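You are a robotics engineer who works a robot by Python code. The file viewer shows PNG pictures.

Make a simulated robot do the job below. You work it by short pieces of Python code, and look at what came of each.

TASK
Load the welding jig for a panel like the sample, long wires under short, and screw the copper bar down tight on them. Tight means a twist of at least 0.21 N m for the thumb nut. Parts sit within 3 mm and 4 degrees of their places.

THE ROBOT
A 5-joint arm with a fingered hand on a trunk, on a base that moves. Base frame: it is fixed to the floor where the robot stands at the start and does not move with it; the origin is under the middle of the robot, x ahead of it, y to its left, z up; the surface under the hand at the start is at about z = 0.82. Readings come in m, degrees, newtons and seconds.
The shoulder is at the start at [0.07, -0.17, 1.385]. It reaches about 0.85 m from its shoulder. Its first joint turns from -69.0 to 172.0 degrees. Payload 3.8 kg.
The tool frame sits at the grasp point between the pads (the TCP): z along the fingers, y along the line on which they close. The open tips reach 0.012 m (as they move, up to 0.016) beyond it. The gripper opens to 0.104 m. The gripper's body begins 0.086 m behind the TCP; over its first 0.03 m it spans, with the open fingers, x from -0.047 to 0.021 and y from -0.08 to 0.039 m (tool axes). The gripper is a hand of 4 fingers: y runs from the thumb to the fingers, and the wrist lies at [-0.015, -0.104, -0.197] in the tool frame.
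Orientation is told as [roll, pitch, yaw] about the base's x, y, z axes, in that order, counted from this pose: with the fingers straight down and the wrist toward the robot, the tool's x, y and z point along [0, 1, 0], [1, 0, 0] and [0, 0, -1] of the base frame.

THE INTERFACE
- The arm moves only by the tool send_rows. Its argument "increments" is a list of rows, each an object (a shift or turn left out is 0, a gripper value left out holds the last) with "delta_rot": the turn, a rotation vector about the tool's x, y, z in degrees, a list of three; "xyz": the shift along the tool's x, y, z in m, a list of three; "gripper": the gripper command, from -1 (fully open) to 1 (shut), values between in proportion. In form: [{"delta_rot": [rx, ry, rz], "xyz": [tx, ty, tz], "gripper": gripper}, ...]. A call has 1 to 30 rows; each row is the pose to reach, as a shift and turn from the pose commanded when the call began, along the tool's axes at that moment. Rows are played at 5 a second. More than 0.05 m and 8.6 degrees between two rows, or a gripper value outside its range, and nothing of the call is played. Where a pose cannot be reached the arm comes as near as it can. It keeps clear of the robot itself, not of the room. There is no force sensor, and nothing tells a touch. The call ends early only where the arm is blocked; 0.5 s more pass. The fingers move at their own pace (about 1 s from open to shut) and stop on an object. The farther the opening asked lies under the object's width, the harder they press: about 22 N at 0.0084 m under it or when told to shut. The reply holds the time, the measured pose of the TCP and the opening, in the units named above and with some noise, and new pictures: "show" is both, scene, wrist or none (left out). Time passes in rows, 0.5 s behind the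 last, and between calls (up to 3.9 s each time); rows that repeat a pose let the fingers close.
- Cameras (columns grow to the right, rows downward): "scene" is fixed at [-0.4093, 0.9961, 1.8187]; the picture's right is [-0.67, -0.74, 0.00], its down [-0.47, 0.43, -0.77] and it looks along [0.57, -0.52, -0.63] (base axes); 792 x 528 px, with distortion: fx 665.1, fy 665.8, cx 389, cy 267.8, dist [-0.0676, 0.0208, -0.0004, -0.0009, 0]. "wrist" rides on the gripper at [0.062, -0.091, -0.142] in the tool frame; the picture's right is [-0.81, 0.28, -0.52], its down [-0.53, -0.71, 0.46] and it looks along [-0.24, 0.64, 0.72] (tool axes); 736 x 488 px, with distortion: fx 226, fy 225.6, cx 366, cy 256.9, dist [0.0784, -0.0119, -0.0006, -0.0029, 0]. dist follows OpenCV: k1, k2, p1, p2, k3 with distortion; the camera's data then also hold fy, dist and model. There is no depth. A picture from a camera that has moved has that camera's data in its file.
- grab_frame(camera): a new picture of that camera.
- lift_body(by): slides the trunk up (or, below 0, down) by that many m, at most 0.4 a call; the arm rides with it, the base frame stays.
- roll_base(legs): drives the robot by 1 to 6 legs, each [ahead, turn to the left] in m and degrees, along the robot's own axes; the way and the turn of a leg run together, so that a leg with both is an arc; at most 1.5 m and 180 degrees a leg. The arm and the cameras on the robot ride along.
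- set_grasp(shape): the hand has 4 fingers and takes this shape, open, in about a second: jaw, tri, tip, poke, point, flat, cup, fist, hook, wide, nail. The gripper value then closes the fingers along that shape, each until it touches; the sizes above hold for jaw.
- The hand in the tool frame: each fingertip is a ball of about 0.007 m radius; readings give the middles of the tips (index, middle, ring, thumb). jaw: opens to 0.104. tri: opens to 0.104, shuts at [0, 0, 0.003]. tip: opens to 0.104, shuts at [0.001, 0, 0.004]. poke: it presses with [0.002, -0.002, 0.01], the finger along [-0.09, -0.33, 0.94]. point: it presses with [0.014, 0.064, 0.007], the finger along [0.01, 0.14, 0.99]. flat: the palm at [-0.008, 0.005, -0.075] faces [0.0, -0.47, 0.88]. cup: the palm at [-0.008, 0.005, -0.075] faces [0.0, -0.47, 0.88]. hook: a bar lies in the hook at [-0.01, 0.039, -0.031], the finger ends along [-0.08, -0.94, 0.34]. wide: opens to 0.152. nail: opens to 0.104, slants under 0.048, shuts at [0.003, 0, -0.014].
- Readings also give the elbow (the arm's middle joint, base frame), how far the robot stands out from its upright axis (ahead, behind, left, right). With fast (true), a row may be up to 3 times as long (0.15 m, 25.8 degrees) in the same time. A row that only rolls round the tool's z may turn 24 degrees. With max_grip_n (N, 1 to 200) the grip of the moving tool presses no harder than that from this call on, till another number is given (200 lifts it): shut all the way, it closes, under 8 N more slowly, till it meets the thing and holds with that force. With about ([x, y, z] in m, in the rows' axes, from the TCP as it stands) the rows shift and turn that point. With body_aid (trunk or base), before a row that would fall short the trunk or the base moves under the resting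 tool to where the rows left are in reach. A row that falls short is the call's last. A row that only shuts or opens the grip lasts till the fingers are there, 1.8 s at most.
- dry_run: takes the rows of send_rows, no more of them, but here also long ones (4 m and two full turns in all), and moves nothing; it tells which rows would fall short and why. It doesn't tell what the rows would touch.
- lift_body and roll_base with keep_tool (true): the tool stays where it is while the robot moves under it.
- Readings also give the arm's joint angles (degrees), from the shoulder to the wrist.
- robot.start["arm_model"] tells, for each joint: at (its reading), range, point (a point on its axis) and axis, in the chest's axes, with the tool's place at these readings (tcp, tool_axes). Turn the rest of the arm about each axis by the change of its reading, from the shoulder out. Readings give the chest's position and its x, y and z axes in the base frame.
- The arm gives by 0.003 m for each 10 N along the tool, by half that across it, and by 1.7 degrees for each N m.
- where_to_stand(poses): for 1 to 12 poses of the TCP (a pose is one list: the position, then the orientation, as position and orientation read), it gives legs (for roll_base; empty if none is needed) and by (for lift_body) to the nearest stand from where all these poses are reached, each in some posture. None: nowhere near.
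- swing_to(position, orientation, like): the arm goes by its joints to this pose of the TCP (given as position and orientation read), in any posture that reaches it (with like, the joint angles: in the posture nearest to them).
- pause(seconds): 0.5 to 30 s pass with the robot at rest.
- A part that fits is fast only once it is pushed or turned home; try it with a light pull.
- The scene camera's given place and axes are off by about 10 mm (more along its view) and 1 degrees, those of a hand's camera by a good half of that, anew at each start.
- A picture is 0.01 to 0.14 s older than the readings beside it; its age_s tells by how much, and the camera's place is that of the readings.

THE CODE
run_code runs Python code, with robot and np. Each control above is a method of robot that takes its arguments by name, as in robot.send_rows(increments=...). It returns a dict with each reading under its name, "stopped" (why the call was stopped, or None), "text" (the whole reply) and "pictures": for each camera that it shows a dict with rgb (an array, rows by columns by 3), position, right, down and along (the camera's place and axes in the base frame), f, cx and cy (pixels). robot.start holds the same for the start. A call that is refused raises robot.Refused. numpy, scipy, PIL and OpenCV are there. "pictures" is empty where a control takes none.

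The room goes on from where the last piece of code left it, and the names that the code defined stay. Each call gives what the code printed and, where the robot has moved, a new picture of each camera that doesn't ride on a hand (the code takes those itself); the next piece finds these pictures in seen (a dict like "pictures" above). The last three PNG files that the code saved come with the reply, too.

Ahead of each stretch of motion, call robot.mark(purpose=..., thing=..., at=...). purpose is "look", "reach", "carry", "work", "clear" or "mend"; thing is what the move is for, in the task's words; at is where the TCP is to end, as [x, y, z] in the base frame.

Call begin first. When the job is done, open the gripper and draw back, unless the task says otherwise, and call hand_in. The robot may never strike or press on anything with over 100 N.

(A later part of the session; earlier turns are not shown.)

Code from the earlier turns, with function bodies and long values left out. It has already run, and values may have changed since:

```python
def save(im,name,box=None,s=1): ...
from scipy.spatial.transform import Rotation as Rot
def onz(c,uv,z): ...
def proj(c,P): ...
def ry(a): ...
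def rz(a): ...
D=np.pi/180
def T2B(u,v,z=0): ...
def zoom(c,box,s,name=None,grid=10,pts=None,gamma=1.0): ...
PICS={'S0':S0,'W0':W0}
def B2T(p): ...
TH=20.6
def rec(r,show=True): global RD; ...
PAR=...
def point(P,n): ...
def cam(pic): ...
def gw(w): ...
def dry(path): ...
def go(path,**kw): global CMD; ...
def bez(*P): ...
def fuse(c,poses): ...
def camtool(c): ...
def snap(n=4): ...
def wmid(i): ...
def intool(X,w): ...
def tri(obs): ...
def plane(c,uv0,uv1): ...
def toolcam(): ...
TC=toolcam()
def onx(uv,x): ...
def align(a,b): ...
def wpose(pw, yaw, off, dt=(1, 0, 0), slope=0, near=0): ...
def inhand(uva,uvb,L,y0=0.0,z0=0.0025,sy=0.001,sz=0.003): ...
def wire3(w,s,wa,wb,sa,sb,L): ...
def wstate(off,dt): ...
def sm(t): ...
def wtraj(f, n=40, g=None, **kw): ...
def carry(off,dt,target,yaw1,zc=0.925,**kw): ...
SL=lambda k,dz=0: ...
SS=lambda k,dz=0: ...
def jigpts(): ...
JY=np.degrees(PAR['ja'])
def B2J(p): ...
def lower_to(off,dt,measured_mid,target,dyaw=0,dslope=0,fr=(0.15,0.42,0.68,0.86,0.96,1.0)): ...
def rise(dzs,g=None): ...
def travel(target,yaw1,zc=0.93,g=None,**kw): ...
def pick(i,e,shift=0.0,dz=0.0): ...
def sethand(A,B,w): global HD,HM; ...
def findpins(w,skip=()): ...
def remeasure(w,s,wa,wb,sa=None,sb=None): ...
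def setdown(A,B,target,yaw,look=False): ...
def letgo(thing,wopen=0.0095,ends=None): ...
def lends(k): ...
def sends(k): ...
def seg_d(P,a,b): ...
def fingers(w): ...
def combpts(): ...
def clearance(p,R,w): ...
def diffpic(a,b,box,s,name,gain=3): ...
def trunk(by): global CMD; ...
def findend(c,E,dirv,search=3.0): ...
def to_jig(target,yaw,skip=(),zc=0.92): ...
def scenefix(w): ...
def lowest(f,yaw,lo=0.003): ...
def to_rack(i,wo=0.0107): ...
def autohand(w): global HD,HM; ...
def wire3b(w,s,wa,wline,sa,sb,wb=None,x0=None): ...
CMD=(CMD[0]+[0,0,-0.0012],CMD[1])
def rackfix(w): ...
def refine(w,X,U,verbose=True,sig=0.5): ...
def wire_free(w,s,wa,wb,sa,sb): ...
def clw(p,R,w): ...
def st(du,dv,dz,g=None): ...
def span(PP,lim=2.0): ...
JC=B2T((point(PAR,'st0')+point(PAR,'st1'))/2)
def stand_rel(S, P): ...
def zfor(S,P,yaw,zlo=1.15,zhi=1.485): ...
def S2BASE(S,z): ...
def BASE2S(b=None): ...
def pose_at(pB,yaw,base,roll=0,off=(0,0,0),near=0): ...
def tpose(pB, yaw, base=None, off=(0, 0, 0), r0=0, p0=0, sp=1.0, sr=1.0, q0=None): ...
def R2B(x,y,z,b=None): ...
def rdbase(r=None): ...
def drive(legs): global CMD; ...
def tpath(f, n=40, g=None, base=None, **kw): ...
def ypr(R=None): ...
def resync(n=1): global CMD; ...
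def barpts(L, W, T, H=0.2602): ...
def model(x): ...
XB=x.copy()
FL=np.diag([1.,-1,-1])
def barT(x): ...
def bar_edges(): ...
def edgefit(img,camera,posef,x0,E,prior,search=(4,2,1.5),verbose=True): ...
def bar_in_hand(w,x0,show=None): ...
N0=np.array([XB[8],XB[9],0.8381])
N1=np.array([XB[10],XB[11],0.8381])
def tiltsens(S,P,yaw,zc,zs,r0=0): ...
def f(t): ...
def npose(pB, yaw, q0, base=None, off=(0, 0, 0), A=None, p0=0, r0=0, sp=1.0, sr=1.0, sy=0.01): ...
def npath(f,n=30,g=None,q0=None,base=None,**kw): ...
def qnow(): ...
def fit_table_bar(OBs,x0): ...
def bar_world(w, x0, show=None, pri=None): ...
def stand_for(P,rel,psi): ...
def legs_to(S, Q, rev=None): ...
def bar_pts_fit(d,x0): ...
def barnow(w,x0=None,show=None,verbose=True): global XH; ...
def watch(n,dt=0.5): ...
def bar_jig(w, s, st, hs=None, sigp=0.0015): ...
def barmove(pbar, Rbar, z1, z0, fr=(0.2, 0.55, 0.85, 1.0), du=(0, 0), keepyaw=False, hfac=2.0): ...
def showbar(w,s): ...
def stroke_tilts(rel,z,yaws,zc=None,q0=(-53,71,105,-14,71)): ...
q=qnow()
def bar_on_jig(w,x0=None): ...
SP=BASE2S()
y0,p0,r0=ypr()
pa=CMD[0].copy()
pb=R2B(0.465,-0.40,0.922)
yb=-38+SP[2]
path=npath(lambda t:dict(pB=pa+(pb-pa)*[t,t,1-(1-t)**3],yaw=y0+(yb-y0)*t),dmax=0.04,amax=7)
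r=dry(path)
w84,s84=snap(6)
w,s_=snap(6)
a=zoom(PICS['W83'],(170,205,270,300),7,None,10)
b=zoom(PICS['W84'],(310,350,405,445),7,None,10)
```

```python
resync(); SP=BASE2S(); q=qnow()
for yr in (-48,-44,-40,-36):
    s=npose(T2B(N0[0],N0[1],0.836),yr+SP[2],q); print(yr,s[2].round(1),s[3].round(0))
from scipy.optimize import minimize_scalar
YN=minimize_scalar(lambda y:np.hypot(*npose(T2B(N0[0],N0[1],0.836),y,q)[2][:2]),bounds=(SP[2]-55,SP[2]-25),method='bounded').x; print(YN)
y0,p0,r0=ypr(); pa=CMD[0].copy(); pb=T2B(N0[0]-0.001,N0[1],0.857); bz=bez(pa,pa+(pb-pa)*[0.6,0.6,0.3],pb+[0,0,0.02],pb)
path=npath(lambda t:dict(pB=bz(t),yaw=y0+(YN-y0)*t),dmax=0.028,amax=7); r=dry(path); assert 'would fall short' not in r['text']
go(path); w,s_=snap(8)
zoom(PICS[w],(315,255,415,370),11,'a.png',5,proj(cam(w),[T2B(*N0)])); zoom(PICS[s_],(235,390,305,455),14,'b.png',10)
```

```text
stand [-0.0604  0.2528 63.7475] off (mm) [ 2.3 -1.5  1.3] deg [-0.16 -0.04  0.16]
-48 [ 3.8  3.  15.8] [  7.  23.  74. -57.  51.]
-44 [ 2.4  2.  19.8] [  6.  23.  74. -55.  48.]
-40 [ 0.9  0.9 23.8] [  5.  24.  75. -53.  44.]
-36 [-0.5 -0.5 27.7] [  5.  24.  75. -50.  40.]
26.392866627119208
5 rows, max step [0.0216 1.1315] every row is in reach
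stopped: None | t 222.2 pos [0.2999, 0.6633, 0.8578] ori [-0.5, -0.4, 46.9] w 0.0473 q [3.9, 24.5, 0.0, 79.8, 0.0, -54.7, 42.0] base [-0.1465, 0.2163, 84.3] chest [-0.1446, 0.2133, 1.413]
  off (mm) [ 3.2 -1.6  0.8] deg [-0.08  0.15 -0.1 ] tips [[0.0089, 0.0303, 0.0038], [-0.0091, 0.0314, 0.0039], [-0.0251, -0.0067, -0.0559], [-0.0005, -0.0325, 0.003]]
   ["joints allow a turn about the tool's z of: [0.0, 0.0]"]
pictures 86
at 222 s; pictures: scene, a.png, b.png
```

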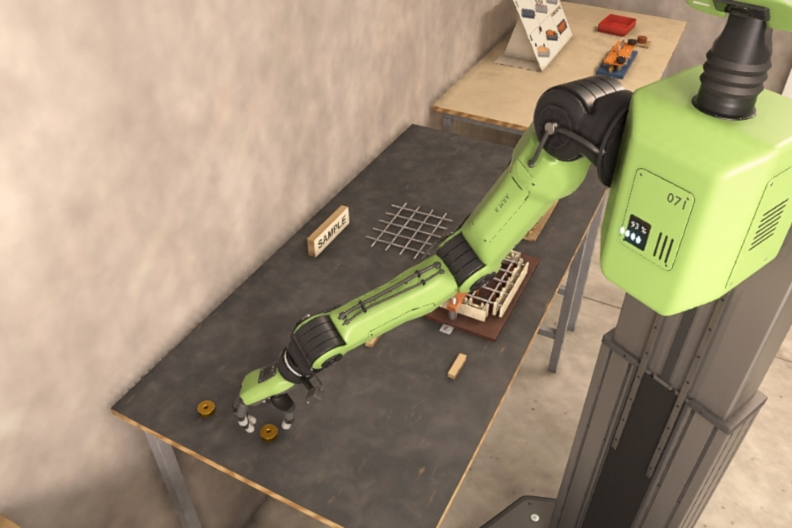

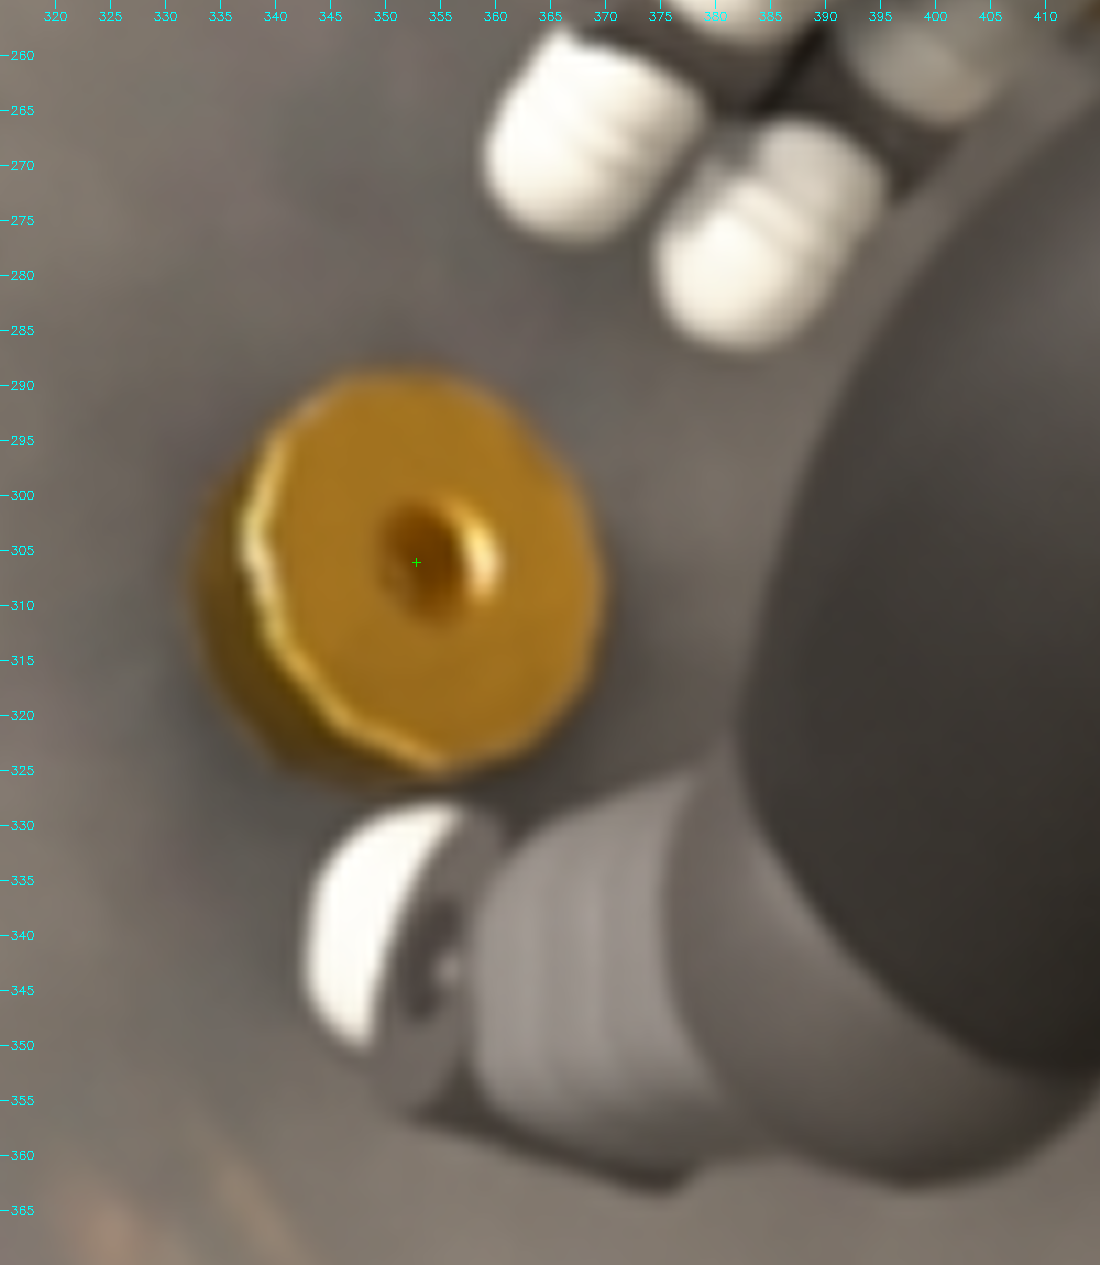

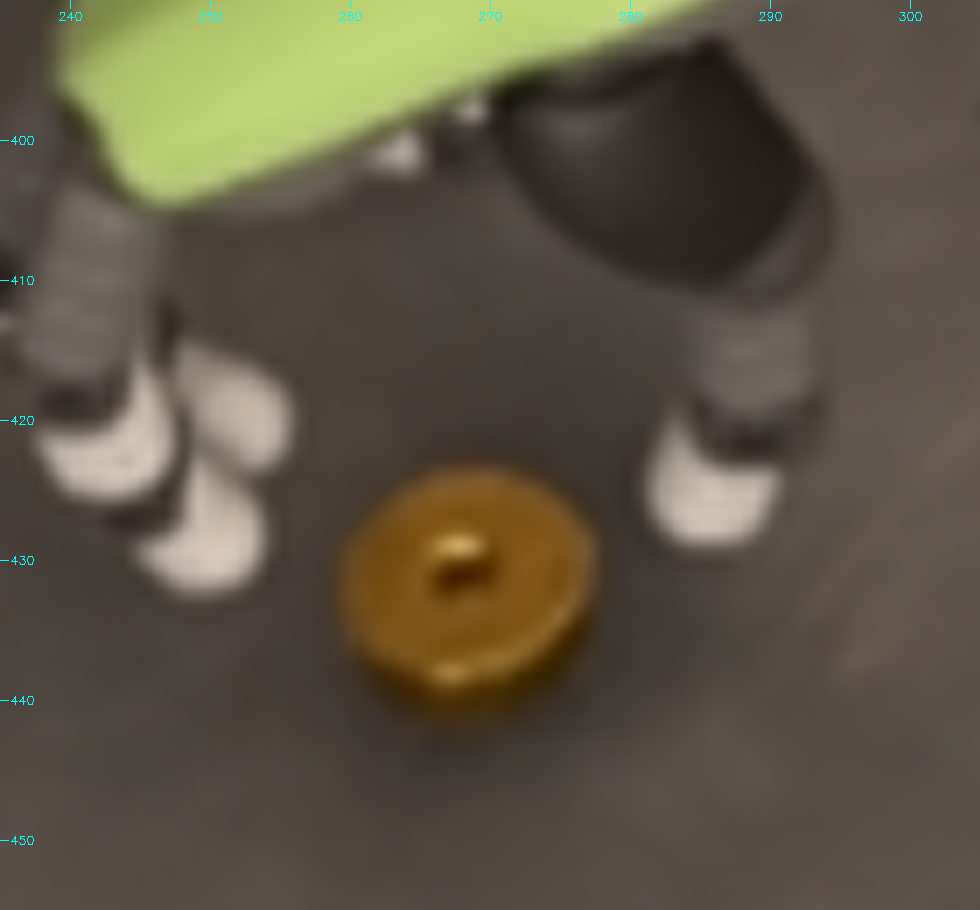

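```python
RN=0.0161
def nut_edges(z=0.0,ks=range(12),kind='yel',ts=(0.25,0.5,0.75)):
    E=[]
    for k in ks:
        a,b=[np.array([RN*np.cos(j*30*D),RN*np.sin(j*30*D),z]) for j in (k,k+1)]
        for t in ts: E.append((a+(b-a)*t,(b-a)/np.linalg.norm(b-a),kind))
    return E
def nut_outline(c,p,R,T=0.009):
    V=np.array([[RN*np.cos(j*30*D),RN*np.sin(j*30*D),z] for z in (0,-T) for j in range(12)]+[[0,0,0]]); return proj(c,V@R.T+p)
c=cam(w); P=onz(c,[(353.5,307.0)],0.8381)[0]; print(B2T(P),N0,'in tool',intool(P,w))
p,R=camtool(PICS[w]); print('hand - cmd',(B2T(p-CMD[0])*1000).round(1))
Rn=rz((XB[14]+TH)*D)
zoom(PICS[w],(320,275,385,340),17,'a.png',5,nut_outline(c,P,Rn,0.009),gamma=0.7)
Pn=T2B(*N0); zoom(PICS['W73'],(255,170,315,225),18,'b.png',5,nut_outline(cam('W73'),Pn,Rn,0.009),gamma=0.6)
zoom(PICS['W74'],(265,145,325,200),18,'c.png',5,nut_outline(cam('W74'),Pn,Rn,0.009),gamma=0.5)
```

```text
[0.5126 0.517  0.8381] [0.5126 0.518  0.8381] in tool [ 0.0029 -0.0005  0.0198]
hand - cmd [ 2.5 -3.2  1. ]
at 222 s; pictures: a.png, b.png, c.png
```

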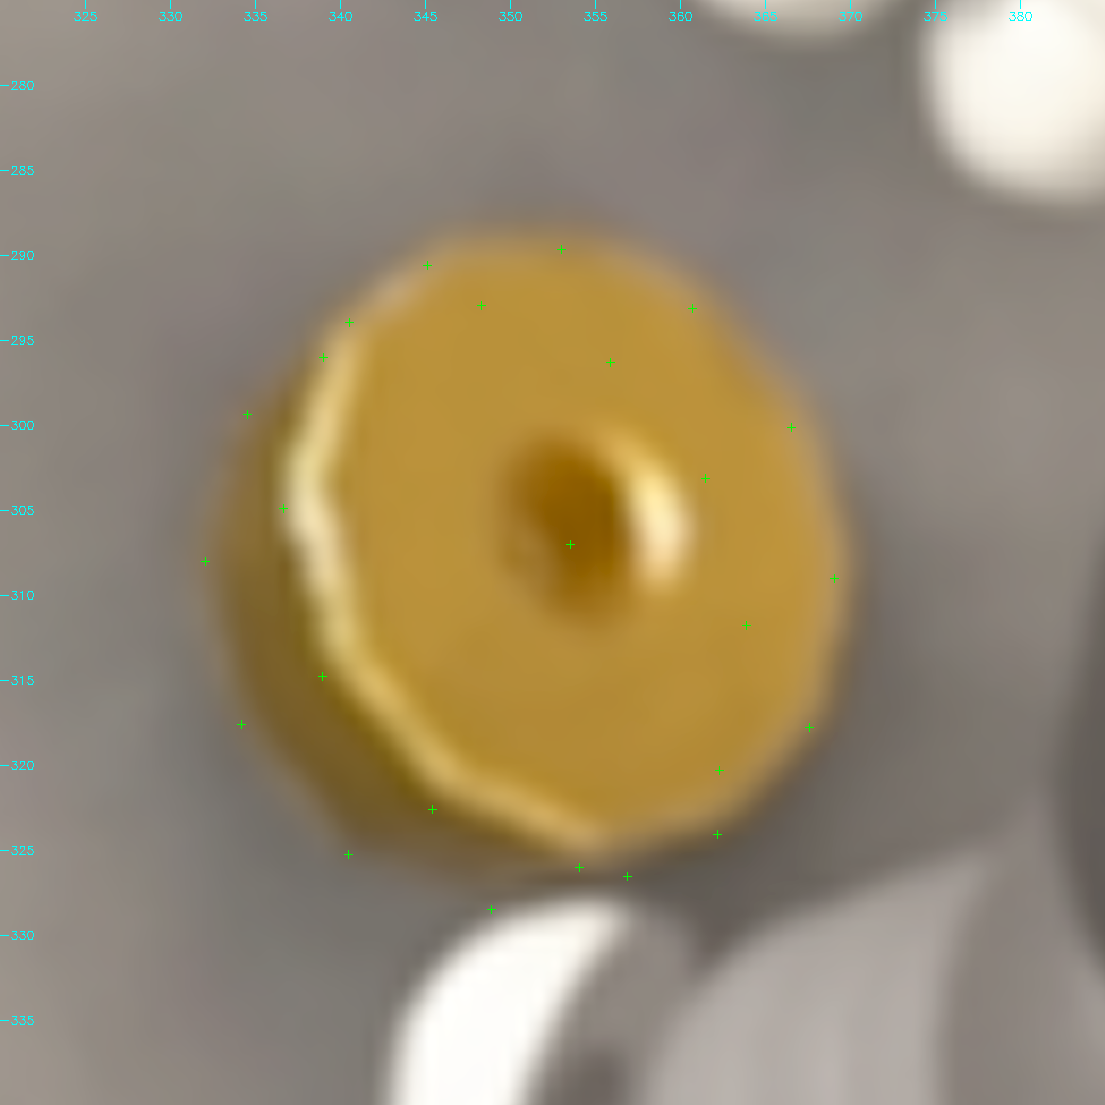

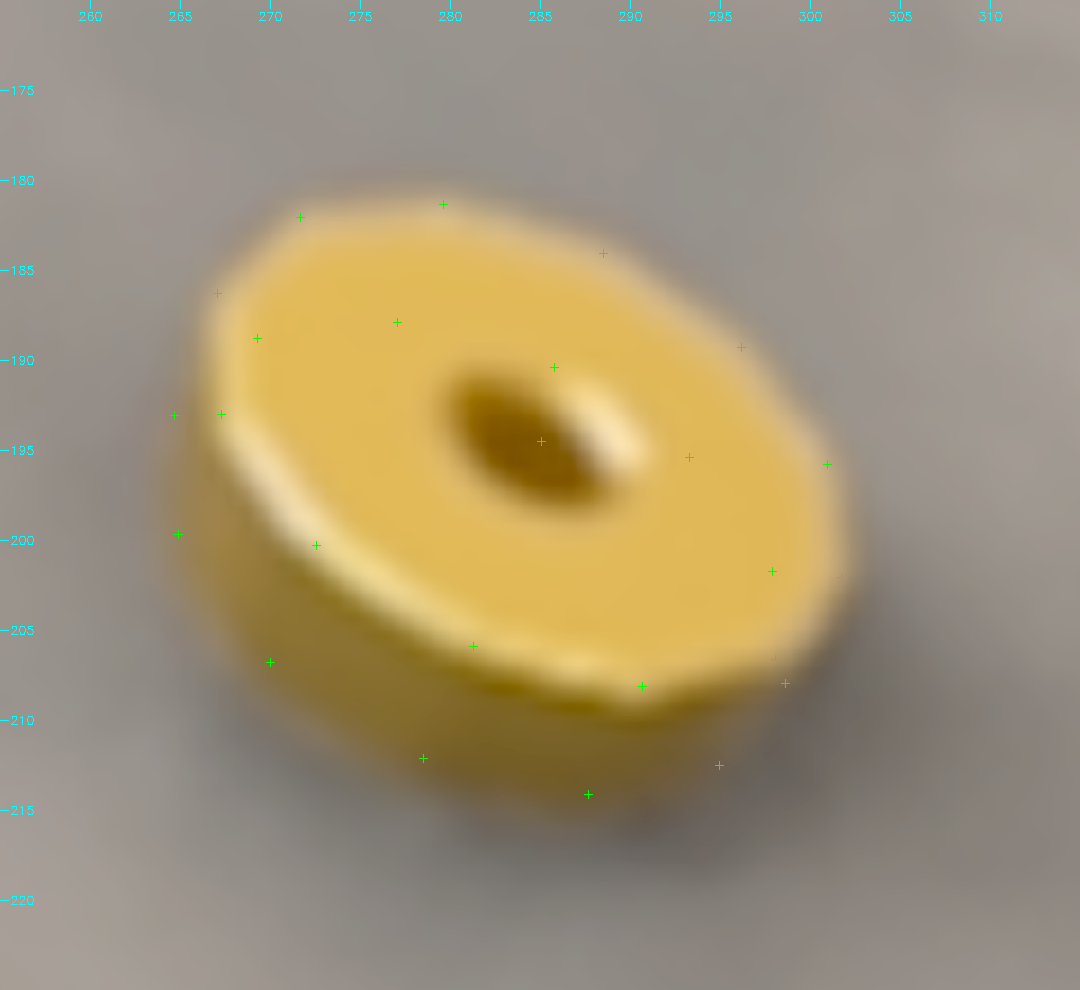

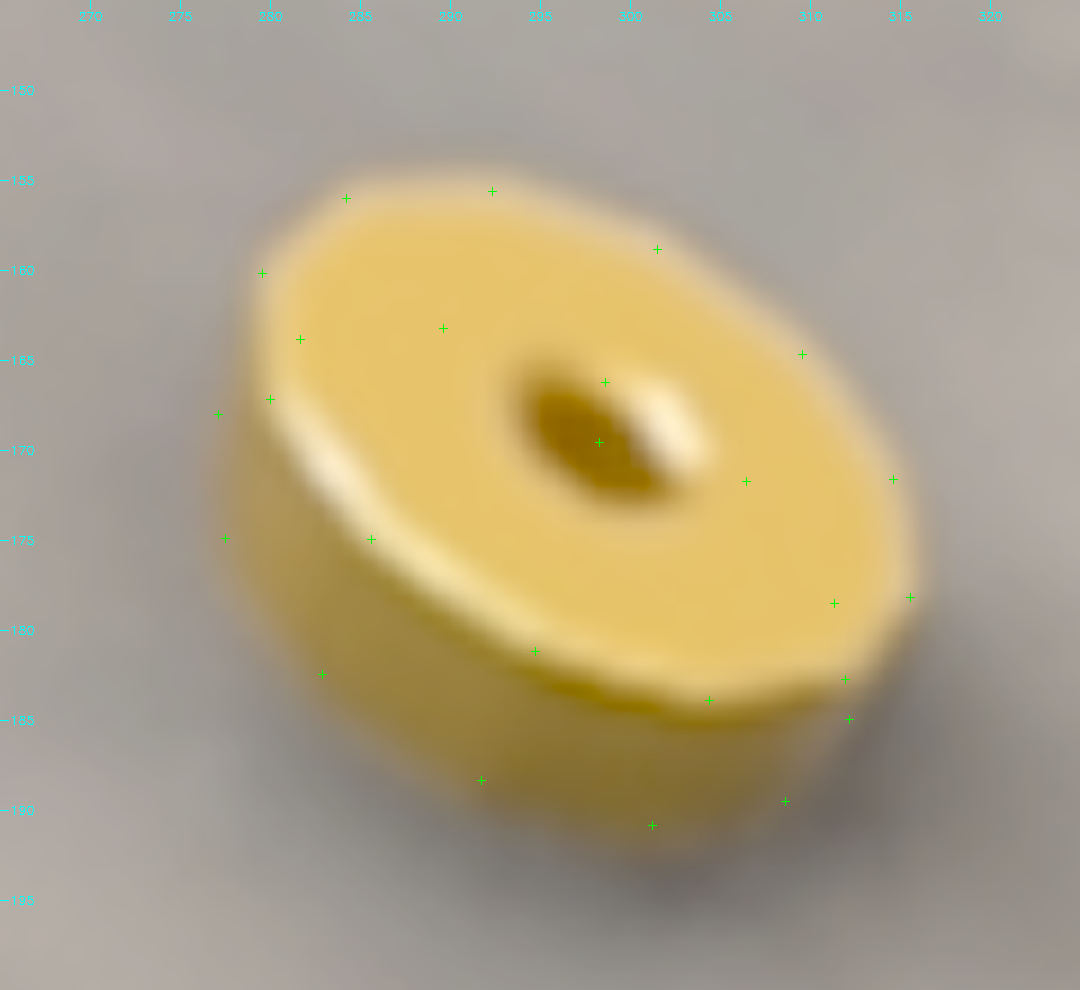

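```python
def nut_pick(w,uv,yaw,dest,gripn=8):
    c=cam(w); P=onz(c,[uv],0.8381)[0]; p,R=camtool(PICS[w]); e=p-CMD[0]; print('nut',B2T(P),'hand - cmd',(B2T(e)*1000).round(1))
    q=qnow(); off=np.array([0,0.0009,-0.0015]); pa=CMD[0]+CMD[1]@off; G=P-e; y0=ypr()[0]; path=[]
    for t,g in ((0.28,None),(0.65,gw(0.040)),(0.92,None),(1.0,None)):
        h=min(1,2*t); s=npose(pa+(G-pa)*[h,h,t],y0+(yaw-y0)*h,q,off=off); path.append((s[0],s[1],g))
    print(s[2]); path+=[(s[0],s[1],None),(s[0],s[1],1.0),(s[0],s[1],None)]
    go(path,max_grip_n=gripn); w1,s1=snap(4)
    robot.mark(purpose='carry',thing='thumb nut',at=np.array(dest).tolist())
    go([(s[0],s[1],None) for s in [npose(G+[0,0,dz],yaw,q,off=off) for dz in (0.004,0.012,0.022,0.03)]])
    w,s=snap(8); return w1,w,s
w1,w,s_=nut_pick(w,(354.1,306.2),YN,point(PAR,'st1')+[0,0,0.016])
a=zoom(PICS[w1],(325,255,415,355),7.5,None,10); b=zoom(PICS[w],(325,255,415,355),7.5,None,10); save(np.hstack([a,b]),'a.png'); zoom(PICS[s_],(235,385,305,450),14,'b.png',10,gamma=0.7)
```

```text
nut [0.5136 0.5172 0.8381] hand - cmd [ 2.5 -3.2  1. ]
[ 0.1932  0.1925 26.3932]
stopped: None | t 224.6 pos [0.2974, 0.6647, 0.8376] ori [0.2, 0.0, 47.1] w 0.0256 q [5.1, 23.3, 0.0, 74.9, 0.0, -50.9, 41.3] base [-0.1465, 0.2163, 84.3] chest [-0.1446, 0.2133, 1.413]
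  off (mm) [ 2.7 -1.7  2. ] deg [ 0.15 -0.13  0.11] tips [[0.0091, 0.0182, 0.004], [-0.0086, 0.0194, 0.004], [-0.0254, -0.0074, -0.0595], [0.0003, -0.0214, 0.0024]]
   ["joints allow a turn about the tool's z of: [0.0, 0.0]"]
pictures 87
stopped: None | t 225.9 pos [0.2977, 0.6635, 0.8663] ori [-0.7, -0.7, 46.9] w 0.0237 q [4.0, 24.7, 0.0, 81.7, 0.0, -56.7, 41.9] base [-0.1465, 0.2163, 84.3] chest [-0.1445, 0.2135, 1.413]
  off (mm) [ 2.9 -2.9  0.7] deg [-0.   -0.04 -0.1 ] tips [[0.0091, 0.0182, 0.004], [-0.0086, 0.0194, 0.004], [-0.0254, -0.0049, -0.0653], [0.0003, -0.0214, 0.0024]]
   ["joints allow a turn about the tool's z of: [0.0, 0.0]"]
pictures 88
at 226 s; pictures: scene, a.png, b.png
```

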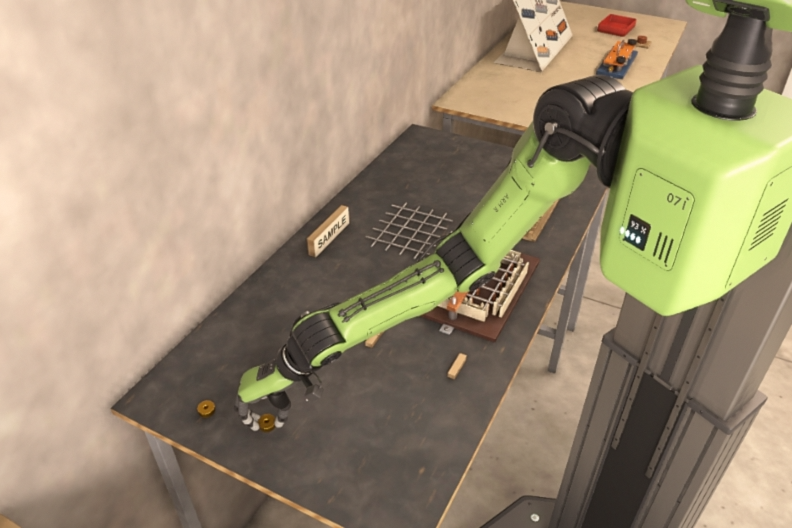

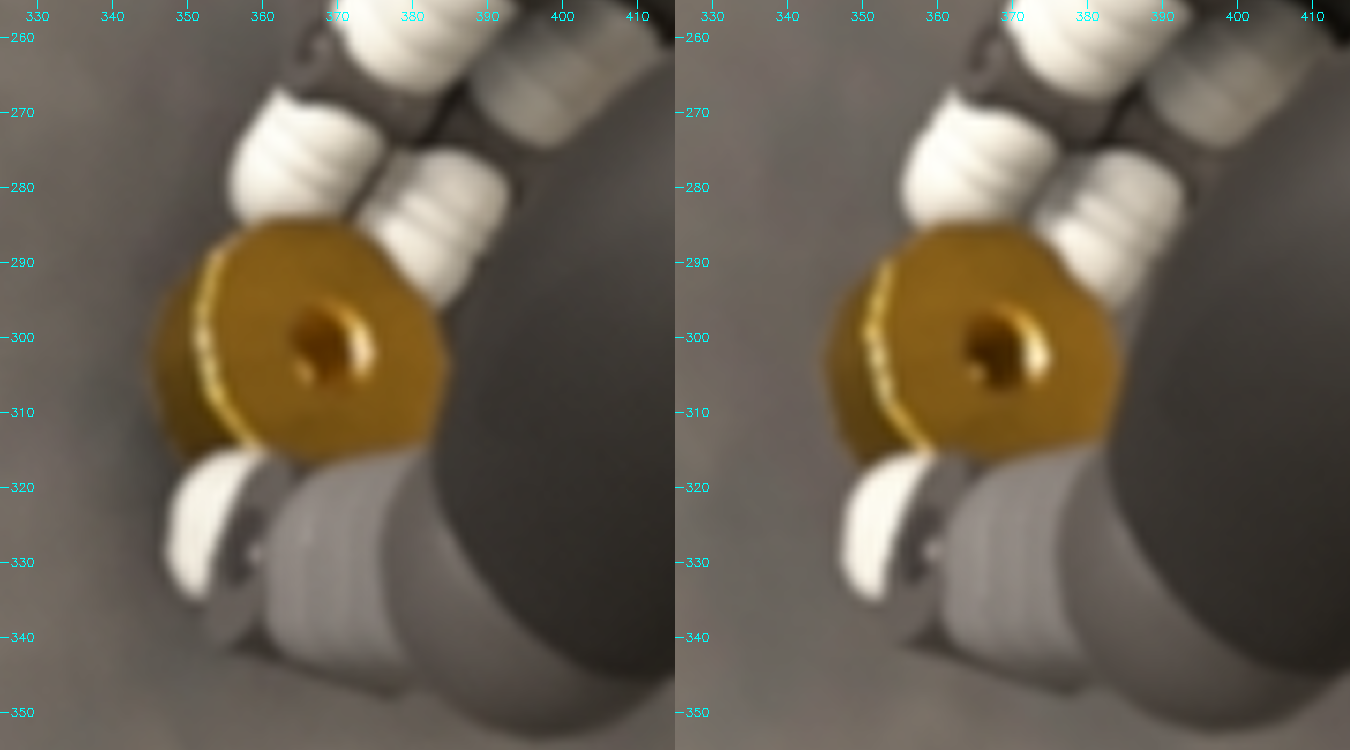

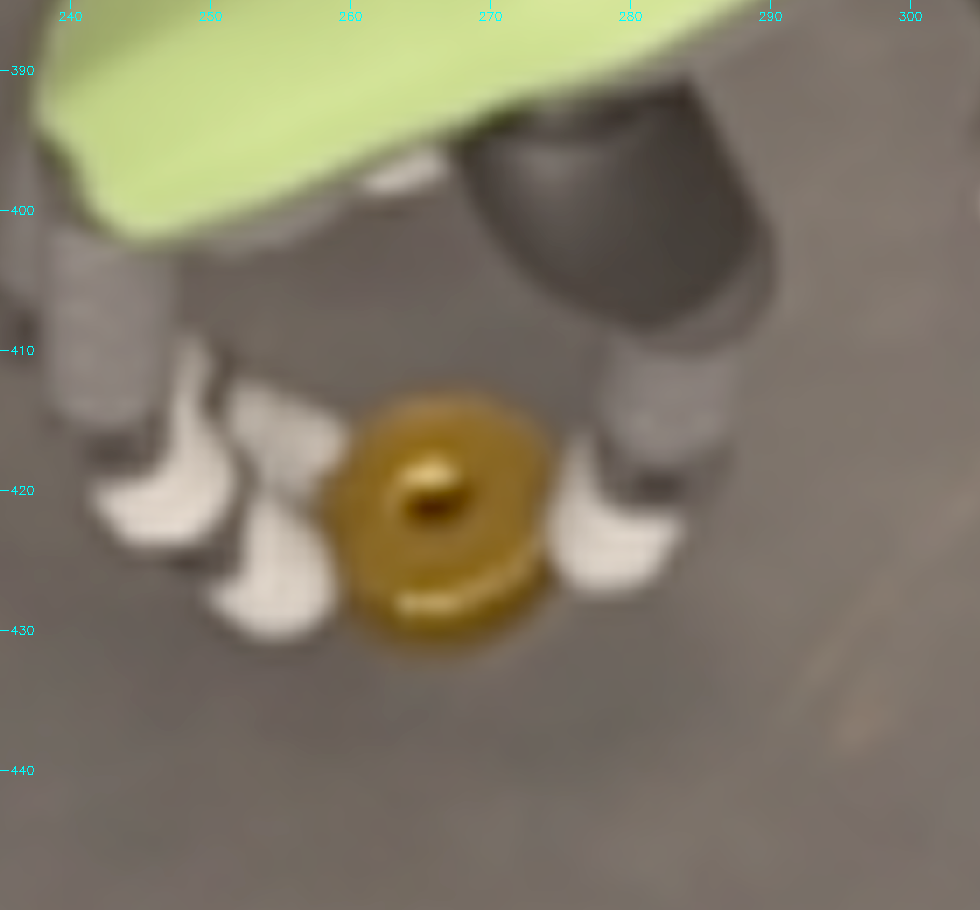

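```python
def nut_in_hand(w,x0=None,show=None,zp=0.0006):
    # top outline in the tool frame: centre, two tilts, turn
    posef=lambda x:(x[:3],Rot.from_rotvec([x[3],x[4],0]).as_matrix()@FL@rz(x[5]))
    x0=np.r_[0,0,0,0,0,0.] if x0 is None else x0; best=None
    for a in np.arange(0,30,5.):
        xi=x0.copy(); xi[5]=a*D; p,R=posef(xi); E=nut_edges(); U=proj(TC,np.array([e[0] for e in E])@R.T+p); uc=proj(TC,p)[0]; ang=np.degrees(np.arctan2(*(U-uc).T[::-1]))
        E=[(e[0],e[1],'lum' if (an>120 or an<-140) else 'yel') for e,an in zip(E,ang) if not 5<an<122]
        x,Q,wt=edgefit(PICS[w]['rgb'],TC,posef,xi,E,lambda y:np.r_[(y[:2]-x0[:2])/0.003,(y[2]-x0[2])/zp,(y[3:5]-x0[3:5])/(1.5*D)],search=(3,2,1.5),verbose=False)
        p,R=posef(x); d=np.linalg.norm(proj(TC,np.array([e[0] for e in E])@R.T+p)-Q,axis=1); s=np.minimum(d,0.8).mean()
        if best is None or s<best[0]: best=(s,x)
    x=best[1]; print('nut in hand',(x[:3]*1000).round(2),'tilt',(x[3:5]/D).round(1),'turn',(x[5]/D%30).round(1),'res',best[0].round(2))
    if show: zoom(PICS[w],(330,265,405,345),13,show,5,nut_outline(TC,*posef(x),0.0105),gamma=0.7)
    return x
XN=nut_in_hand(w,np.array([0,-0.0005,0.0,0,0,0]),'a.png')
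SWEET=np.array([0.279,-0.444]); ST=[B2T(point(PAR,'st0')),B2T(point(PAR,'st1'))]
def arc_to_sweet(S,P,lo=25,hi=110):
    def g(psi):
        Q=stand_for(P,SWEET,psi); return legs_to(S,Q)[0][1]
    ps=np.arange(lo,hi,1.); v=np.array([g(p) for p in ps]); i=np.argmin(np.abs(v)); Q=stand_for(P,SWEET,ps[i]); return Q,legs_to(S,Q)
SP=BASE2S(); Q1,LEGS=arc_to_sweet(SP,ST[1]); print(Q1,LEGS)
y0,p0,r0=ypr(); pa=CMD[0].copy(); pb=R2B(*SWEET,0.928); yb=-3+SP[2]
path=npath(lambda t:dict(pB=pa+(pb-pa)*[t,t,1-(1-t)**2],yaw=y0+(yb-y0)*t),dmax=0.04,amax=7.5)
for a in path: print(B2T(a[0]).round(3),np.round(ypr(a[1]),1))
r=dry(path)
```

```text
nut in hand [-0.28 -1.23  0.02] tilt [ 1.4 -3.2] turn 15.2 res 0.36
[-0.1768 -0.0044 68.    ] [(0.0, np.float64(-0.44152276708103244)), (np.float64(-0.2824697161811501), np.float64(4.6940161244131104))]
[0.507 0.507 0.873] [28.6 -2.  -2. ]
[0.501 0.481 0.886] [32.8 -4.5 -4.2]
[0.493 0.446 0.901] [38.7 -8.  -5.7]
[0.485 0.41  0.913] [ 44.5 -10.3  -3.9]
[0.477 0.374 0.922] [49.9 -8.1 -0.6]
[0.47  0.346 0.926] [54.4 -2.6  0.4]
[0.466 0.325 0.928] [57.7  3.6 -1.6]
[0.463 0.313 0.928] [59.4  6.7 -5.7]
[0.461 0.307 0.928] [60.2  7.9 -8.1]
9 rows, max step [0.0391 7.2526] every row is in reach
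at 226 s; pictures: scene, a.png
```

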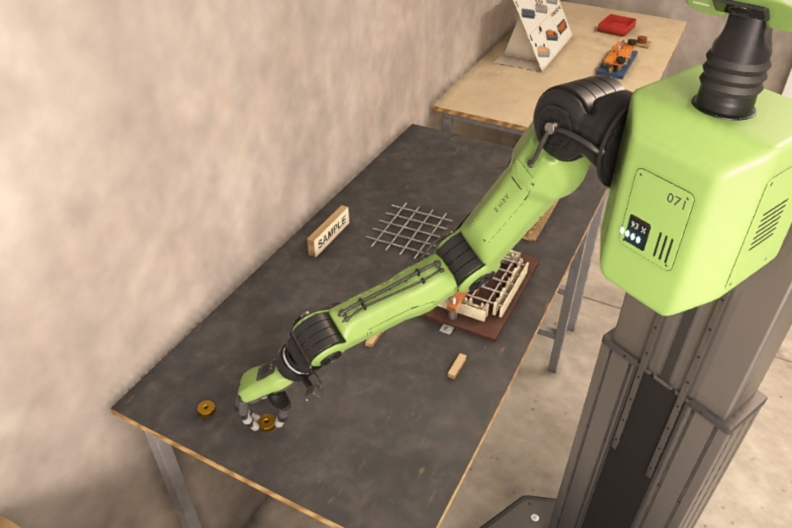

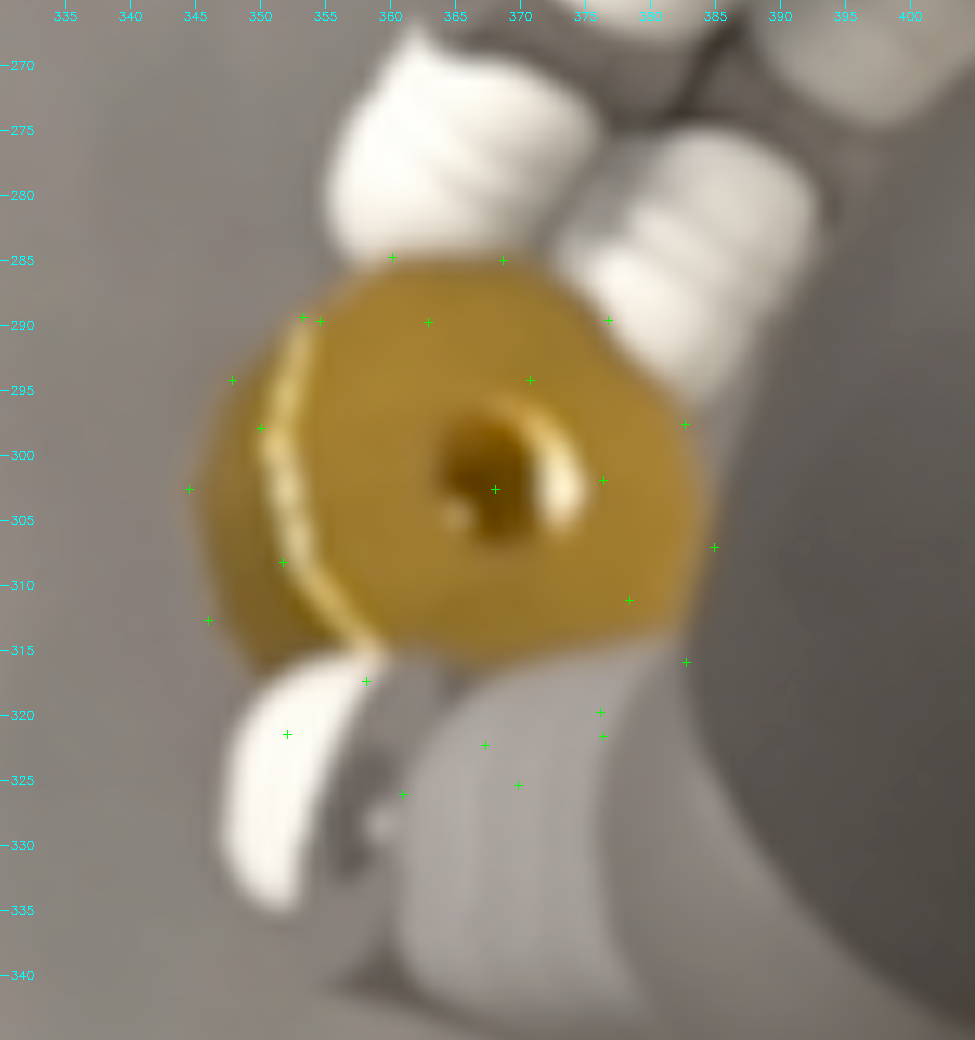

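```python
for z in (0.928,0.915,0.904): print(z,stroke_tilts(SWEET,z,[0,-10,-20,-30,-40,-50]).round(1).T.tolist())
yb=-36+SP[2]
path=npath(lambda t:dict(pB=pa+(pb-pa)*[t,t,1-(1-t)**2],yaw=y0+(yb-y0)*t),dmax=0.04,amax=7.5)
for a in path: print(B2T(a[0]).round(3),np.round(ypr(a[1]),1))
r=dry(path); assert 'would fall short' not in r['text']
go(path)
Q1=stand_for(ST[1],SWEET,68.3); L=legs_to(SP,Q1); print(L)
drive([(L[1][0]-0.004,L[1][1]+L[0][1])]); print(stand_rel(BASE2S(),ST[1])); w,s_=snap(6)
zoom(PICS[w],(250,230,480,420),5.5,'a.png',10,proj(cam(w),[point(PAR,'st1')])); zoom(PICS[s_],(400,215,550,345),9,'b.png',10)
```

```text
0.928 [[8.5, 6.4, 4.4, 2.2, 0.1, -1.5], [-8.9, -6.3, -3.7, -1.4, -0.1, 0.3]]
0.915 [[5.3, 4.2, 2.7, 1.2, -0.1, -1.0], [-0.9, -1.5, -1.1, -0.4, 0.0, 0.1]]
0.904 [[1.2, 1.7, 1.3, 0.5, -0.1, -0.5], [0.1, -0.2, -0.2, -0.1, 0.0, 0.0]]
[0.507 0.508 0.873] [26.5 -1.3 -1.2]
[0.502 0.484 0.885] [26.7 -2.5 -2.1]
[0.494 0.451 0.899] [26.9 -4.  -2.7]
[0.487 0.417 0.911] [27.2 -5.3 -2.5]
[0.479 0.383 0.92 ] [27.3 -5.6 -1.3]
[0.471 0.348 0.926] [27.5 -3.8  0.2]
[0.464 0.321 0.928] [27.7 -1.   0.3]
[0.461 0.307 0.928] [27.7  0.9 -0.5]
8 rows, max step [0.0365 2.8943] every row is in reach
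stopped: None | t 228.0 pos [0.3266, 0.4464, 0.931] ori [-0.4, 1.0, 48.4] w 0.0237 q [-52.2, 70.8, 0.0, 116.1, 0.0, -47.8, 99.7] base [-0.1465, 0.2163, 84.4] chest [-0.1444, 0.2132, 1.413]
  off (mm) [ 2.8 -2.9  3. ] deg [-0.    0.11  0.06] tips [[0.0079, 0.0179, 0.0043], [-0.0086, 0.0194, 0.004], [-0.0254, -0.0049, -0.0653], [0.0003, -0.0214, 0.0024]]
   ["joints allow a turn about the tool's z of: [0.0, 0.0]"]
[(0.0, np.float64(-0.11322280884338198)), (np.float64(-0.2847325944392133), np.float64(4.665716166175457))]
stopped: None | t 230.4 pos [0.2891, 0.1904, 0.9302] ori [-0.4, 1.1, 52.8] w 0.0237 q [-52.3, 70.9, 0.0, 116.1, 0.0, -47.8, 99.8] base [-0.1621, -0.0777, 88.9] chest [-0.1619, -0.0812, 1.4133]
  stand [-0.1801 -0.0179 68.2202] chest z 1.4133 off (mm) [1.7 0.8 2.2] deg [-0.09  0.17 -0.02]
   ['stands out: [0.325, 0.272, 0.309, 0.565]', 'chest axes: [[0.0206, 0.9998, 0.0012], [-0.9998, 0.0206, 0.0004], [0.0003, -0.0012, 1.0]]']
[ 0.291  -0.4431]
pictures 89
at 230 s; pictures: scene, a.png, b.png
```

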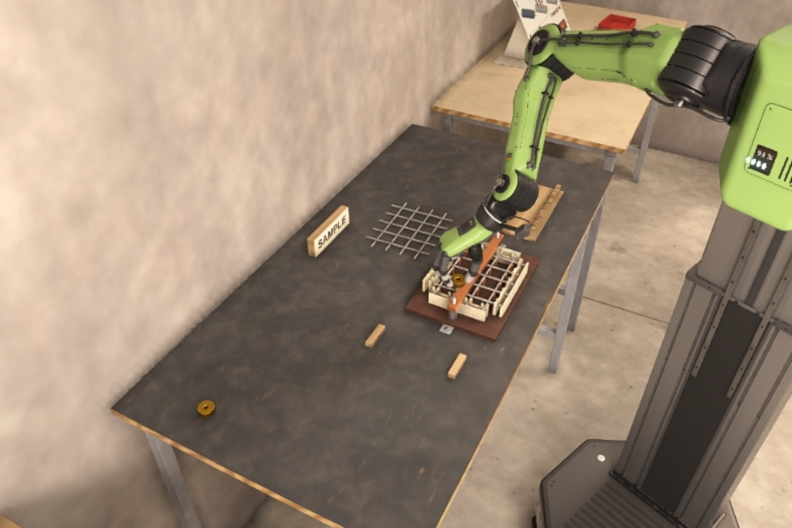

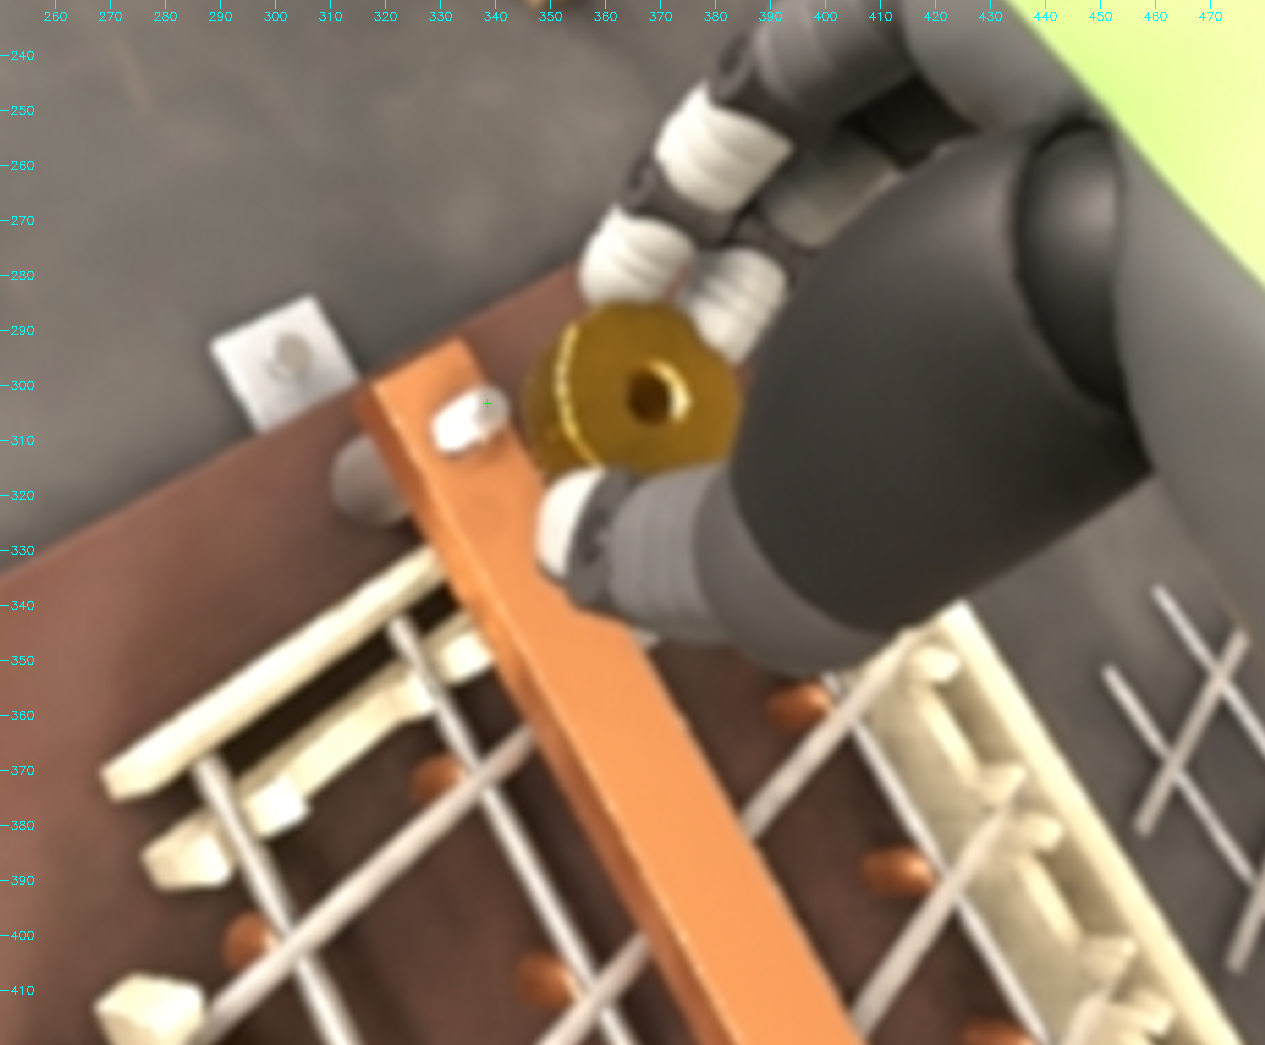

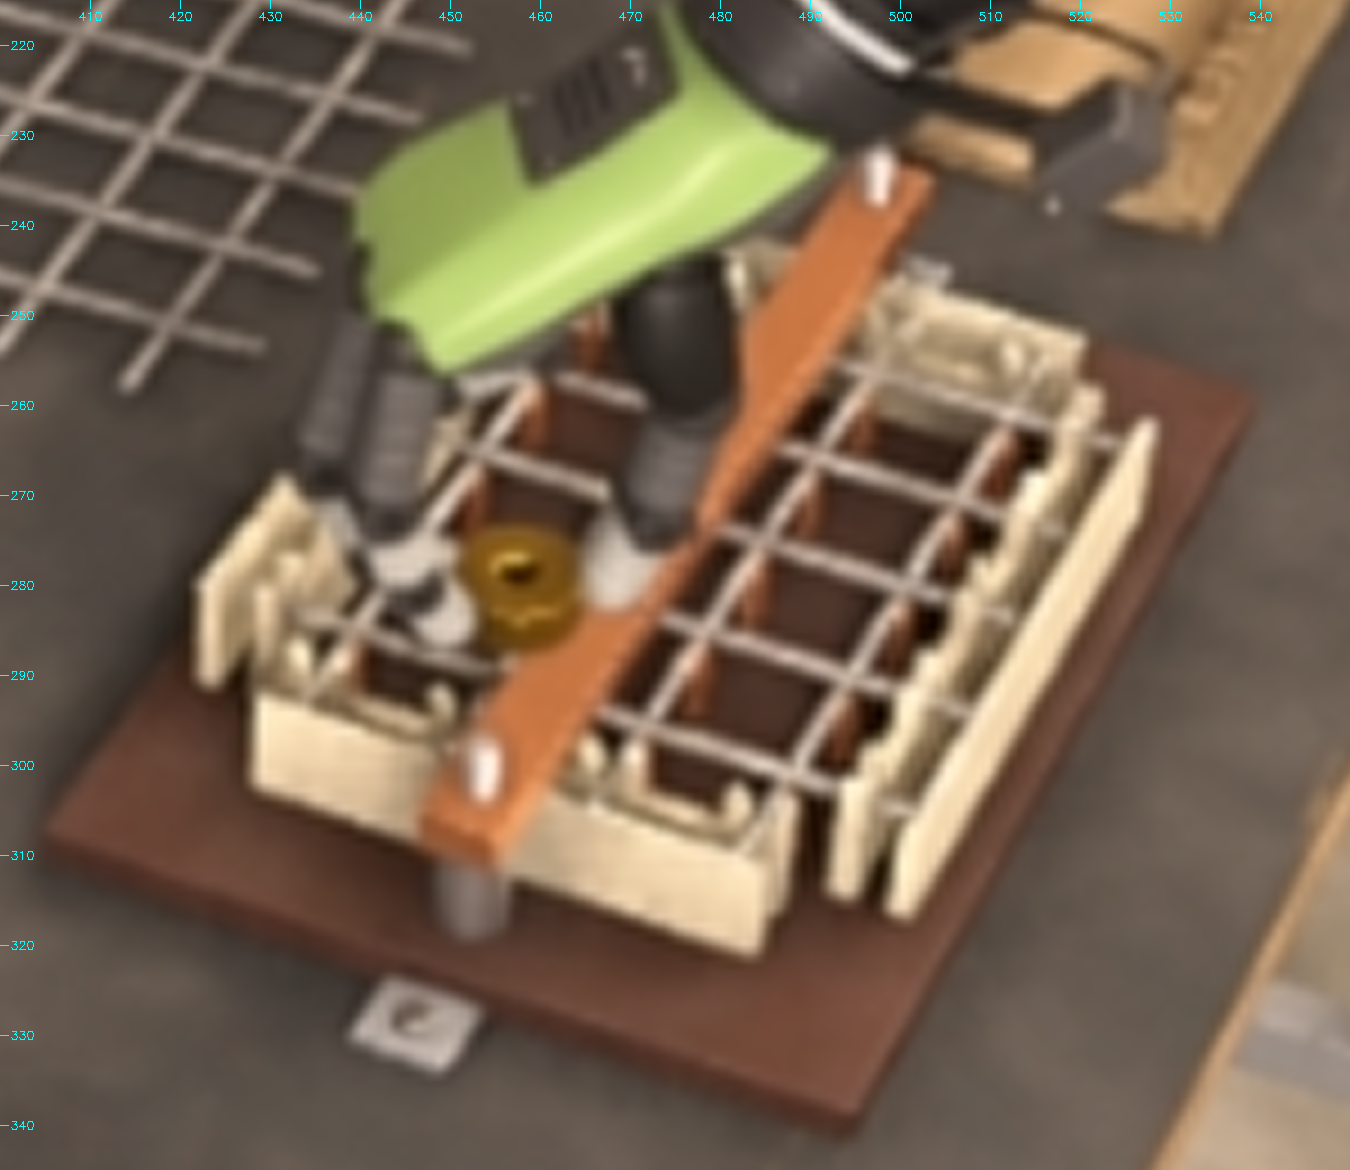

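```python
NH=0.018
OFFN=np.array([-0.0003,-0.0009,0.0002])   # middle of the nut's top face in the tool frame
SP=BASE2S(); p,R=camtool(PICS[w]); e=(p-CMD[0])*[1,1,0.7]; print((B2T(e)*1000).round(1))
y0,p0,r0=ypr(); offb=OFFN+[0,0,NH]; pa=CMD[0]+CMD[1]@offb; pb=point(PAR,'st1')+[0,0,0.005]-e; Y0=SP[2]-16
path=npath(lambda t:dict(pB=pa+(pb-pa)*[min(1,1.4*t),min(1,1.4*t),t],yaw=y0+(Y0-y0)*t,off=offb),dmax=0.012,amax=6)
for a in path: print(B2T(a[0]).round(3),np.round(ypr(a[1]),1))
r=dry(path); assert 'would fall short' not in r['text']
go(path); r=rec(robot.pause(seconds=0.5),False); w,s_=snap(8)
def shownut(w,s,k):
    st=point(PAR,f'st{k}'); ax=[st+[0,0,z] for z in (-0.0135,0,0.01,0.02,0.03)]
    zoom(PICS[w],(305,260,405,350),12,'a.png',5,proj(cam(w),ax),gamma=0.8); u=proj(cam(s),st)[0].round().astype(int)
    zoom(PICS[s],(u[0]-22,u[1]-26,u[0]+22,u[1]+18),24,'b.png',2,proj(cam(s),ax),gamma=0.8)
shownut(w,s_,1); XN=nut_in_hand(w,XN*[1,1,1,0,0,1])
```

```text
[ 2.3 -0.3  1.3]
[0.336 0.078 0.926] [34.1  1.  -0.5]
[0.336 0.081 0.922] [37.6  0.9 -0.4]
[0.337 0.085 0.918] [42.2  0.7 -0.2]
[0.337 0.089 0.913] [46.9  0.1 -0. ]
[0.337 0.089 0.909] [50.4 -0.1  0. ]
[0.337 0.089 0.907] [52.2 -0.3  0. ]
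6 rows, max step [0.0064 4.6674] every row is in reach
stopped: None | t 232.0 pos [0.2881, 0.2026, 0.9089] ori [0.1, -0.2, 73.1] w 0.0237 q [-49.8, 67.1, 0.0, 107.6, 0.0, -27.8, 79.5] base [-0.1621, -0.0776, 88.9] chest [-0.1623, -0.0778, 1.413]
  off (mm) [3.6 0.6 1.7] deg [-0.08  0.08  0.28] tips [[0.0079, 0.0179, 0.0043], [-0.0086, 0.0194, 0.004], [-0.0254, -0.0049, -0.0653], [0.0003, -0.0214, 0.0024]]
   ["joints allow a turn about the tool's z of: [10.0, -10.0]"]
pictures 90
nut in hand [-0.56 -0.22 -0.03] tilt [ 4.3 -4.2] turn 21.5 res 0.43
at 232 s; pictures: scene, a.png, b.png
```

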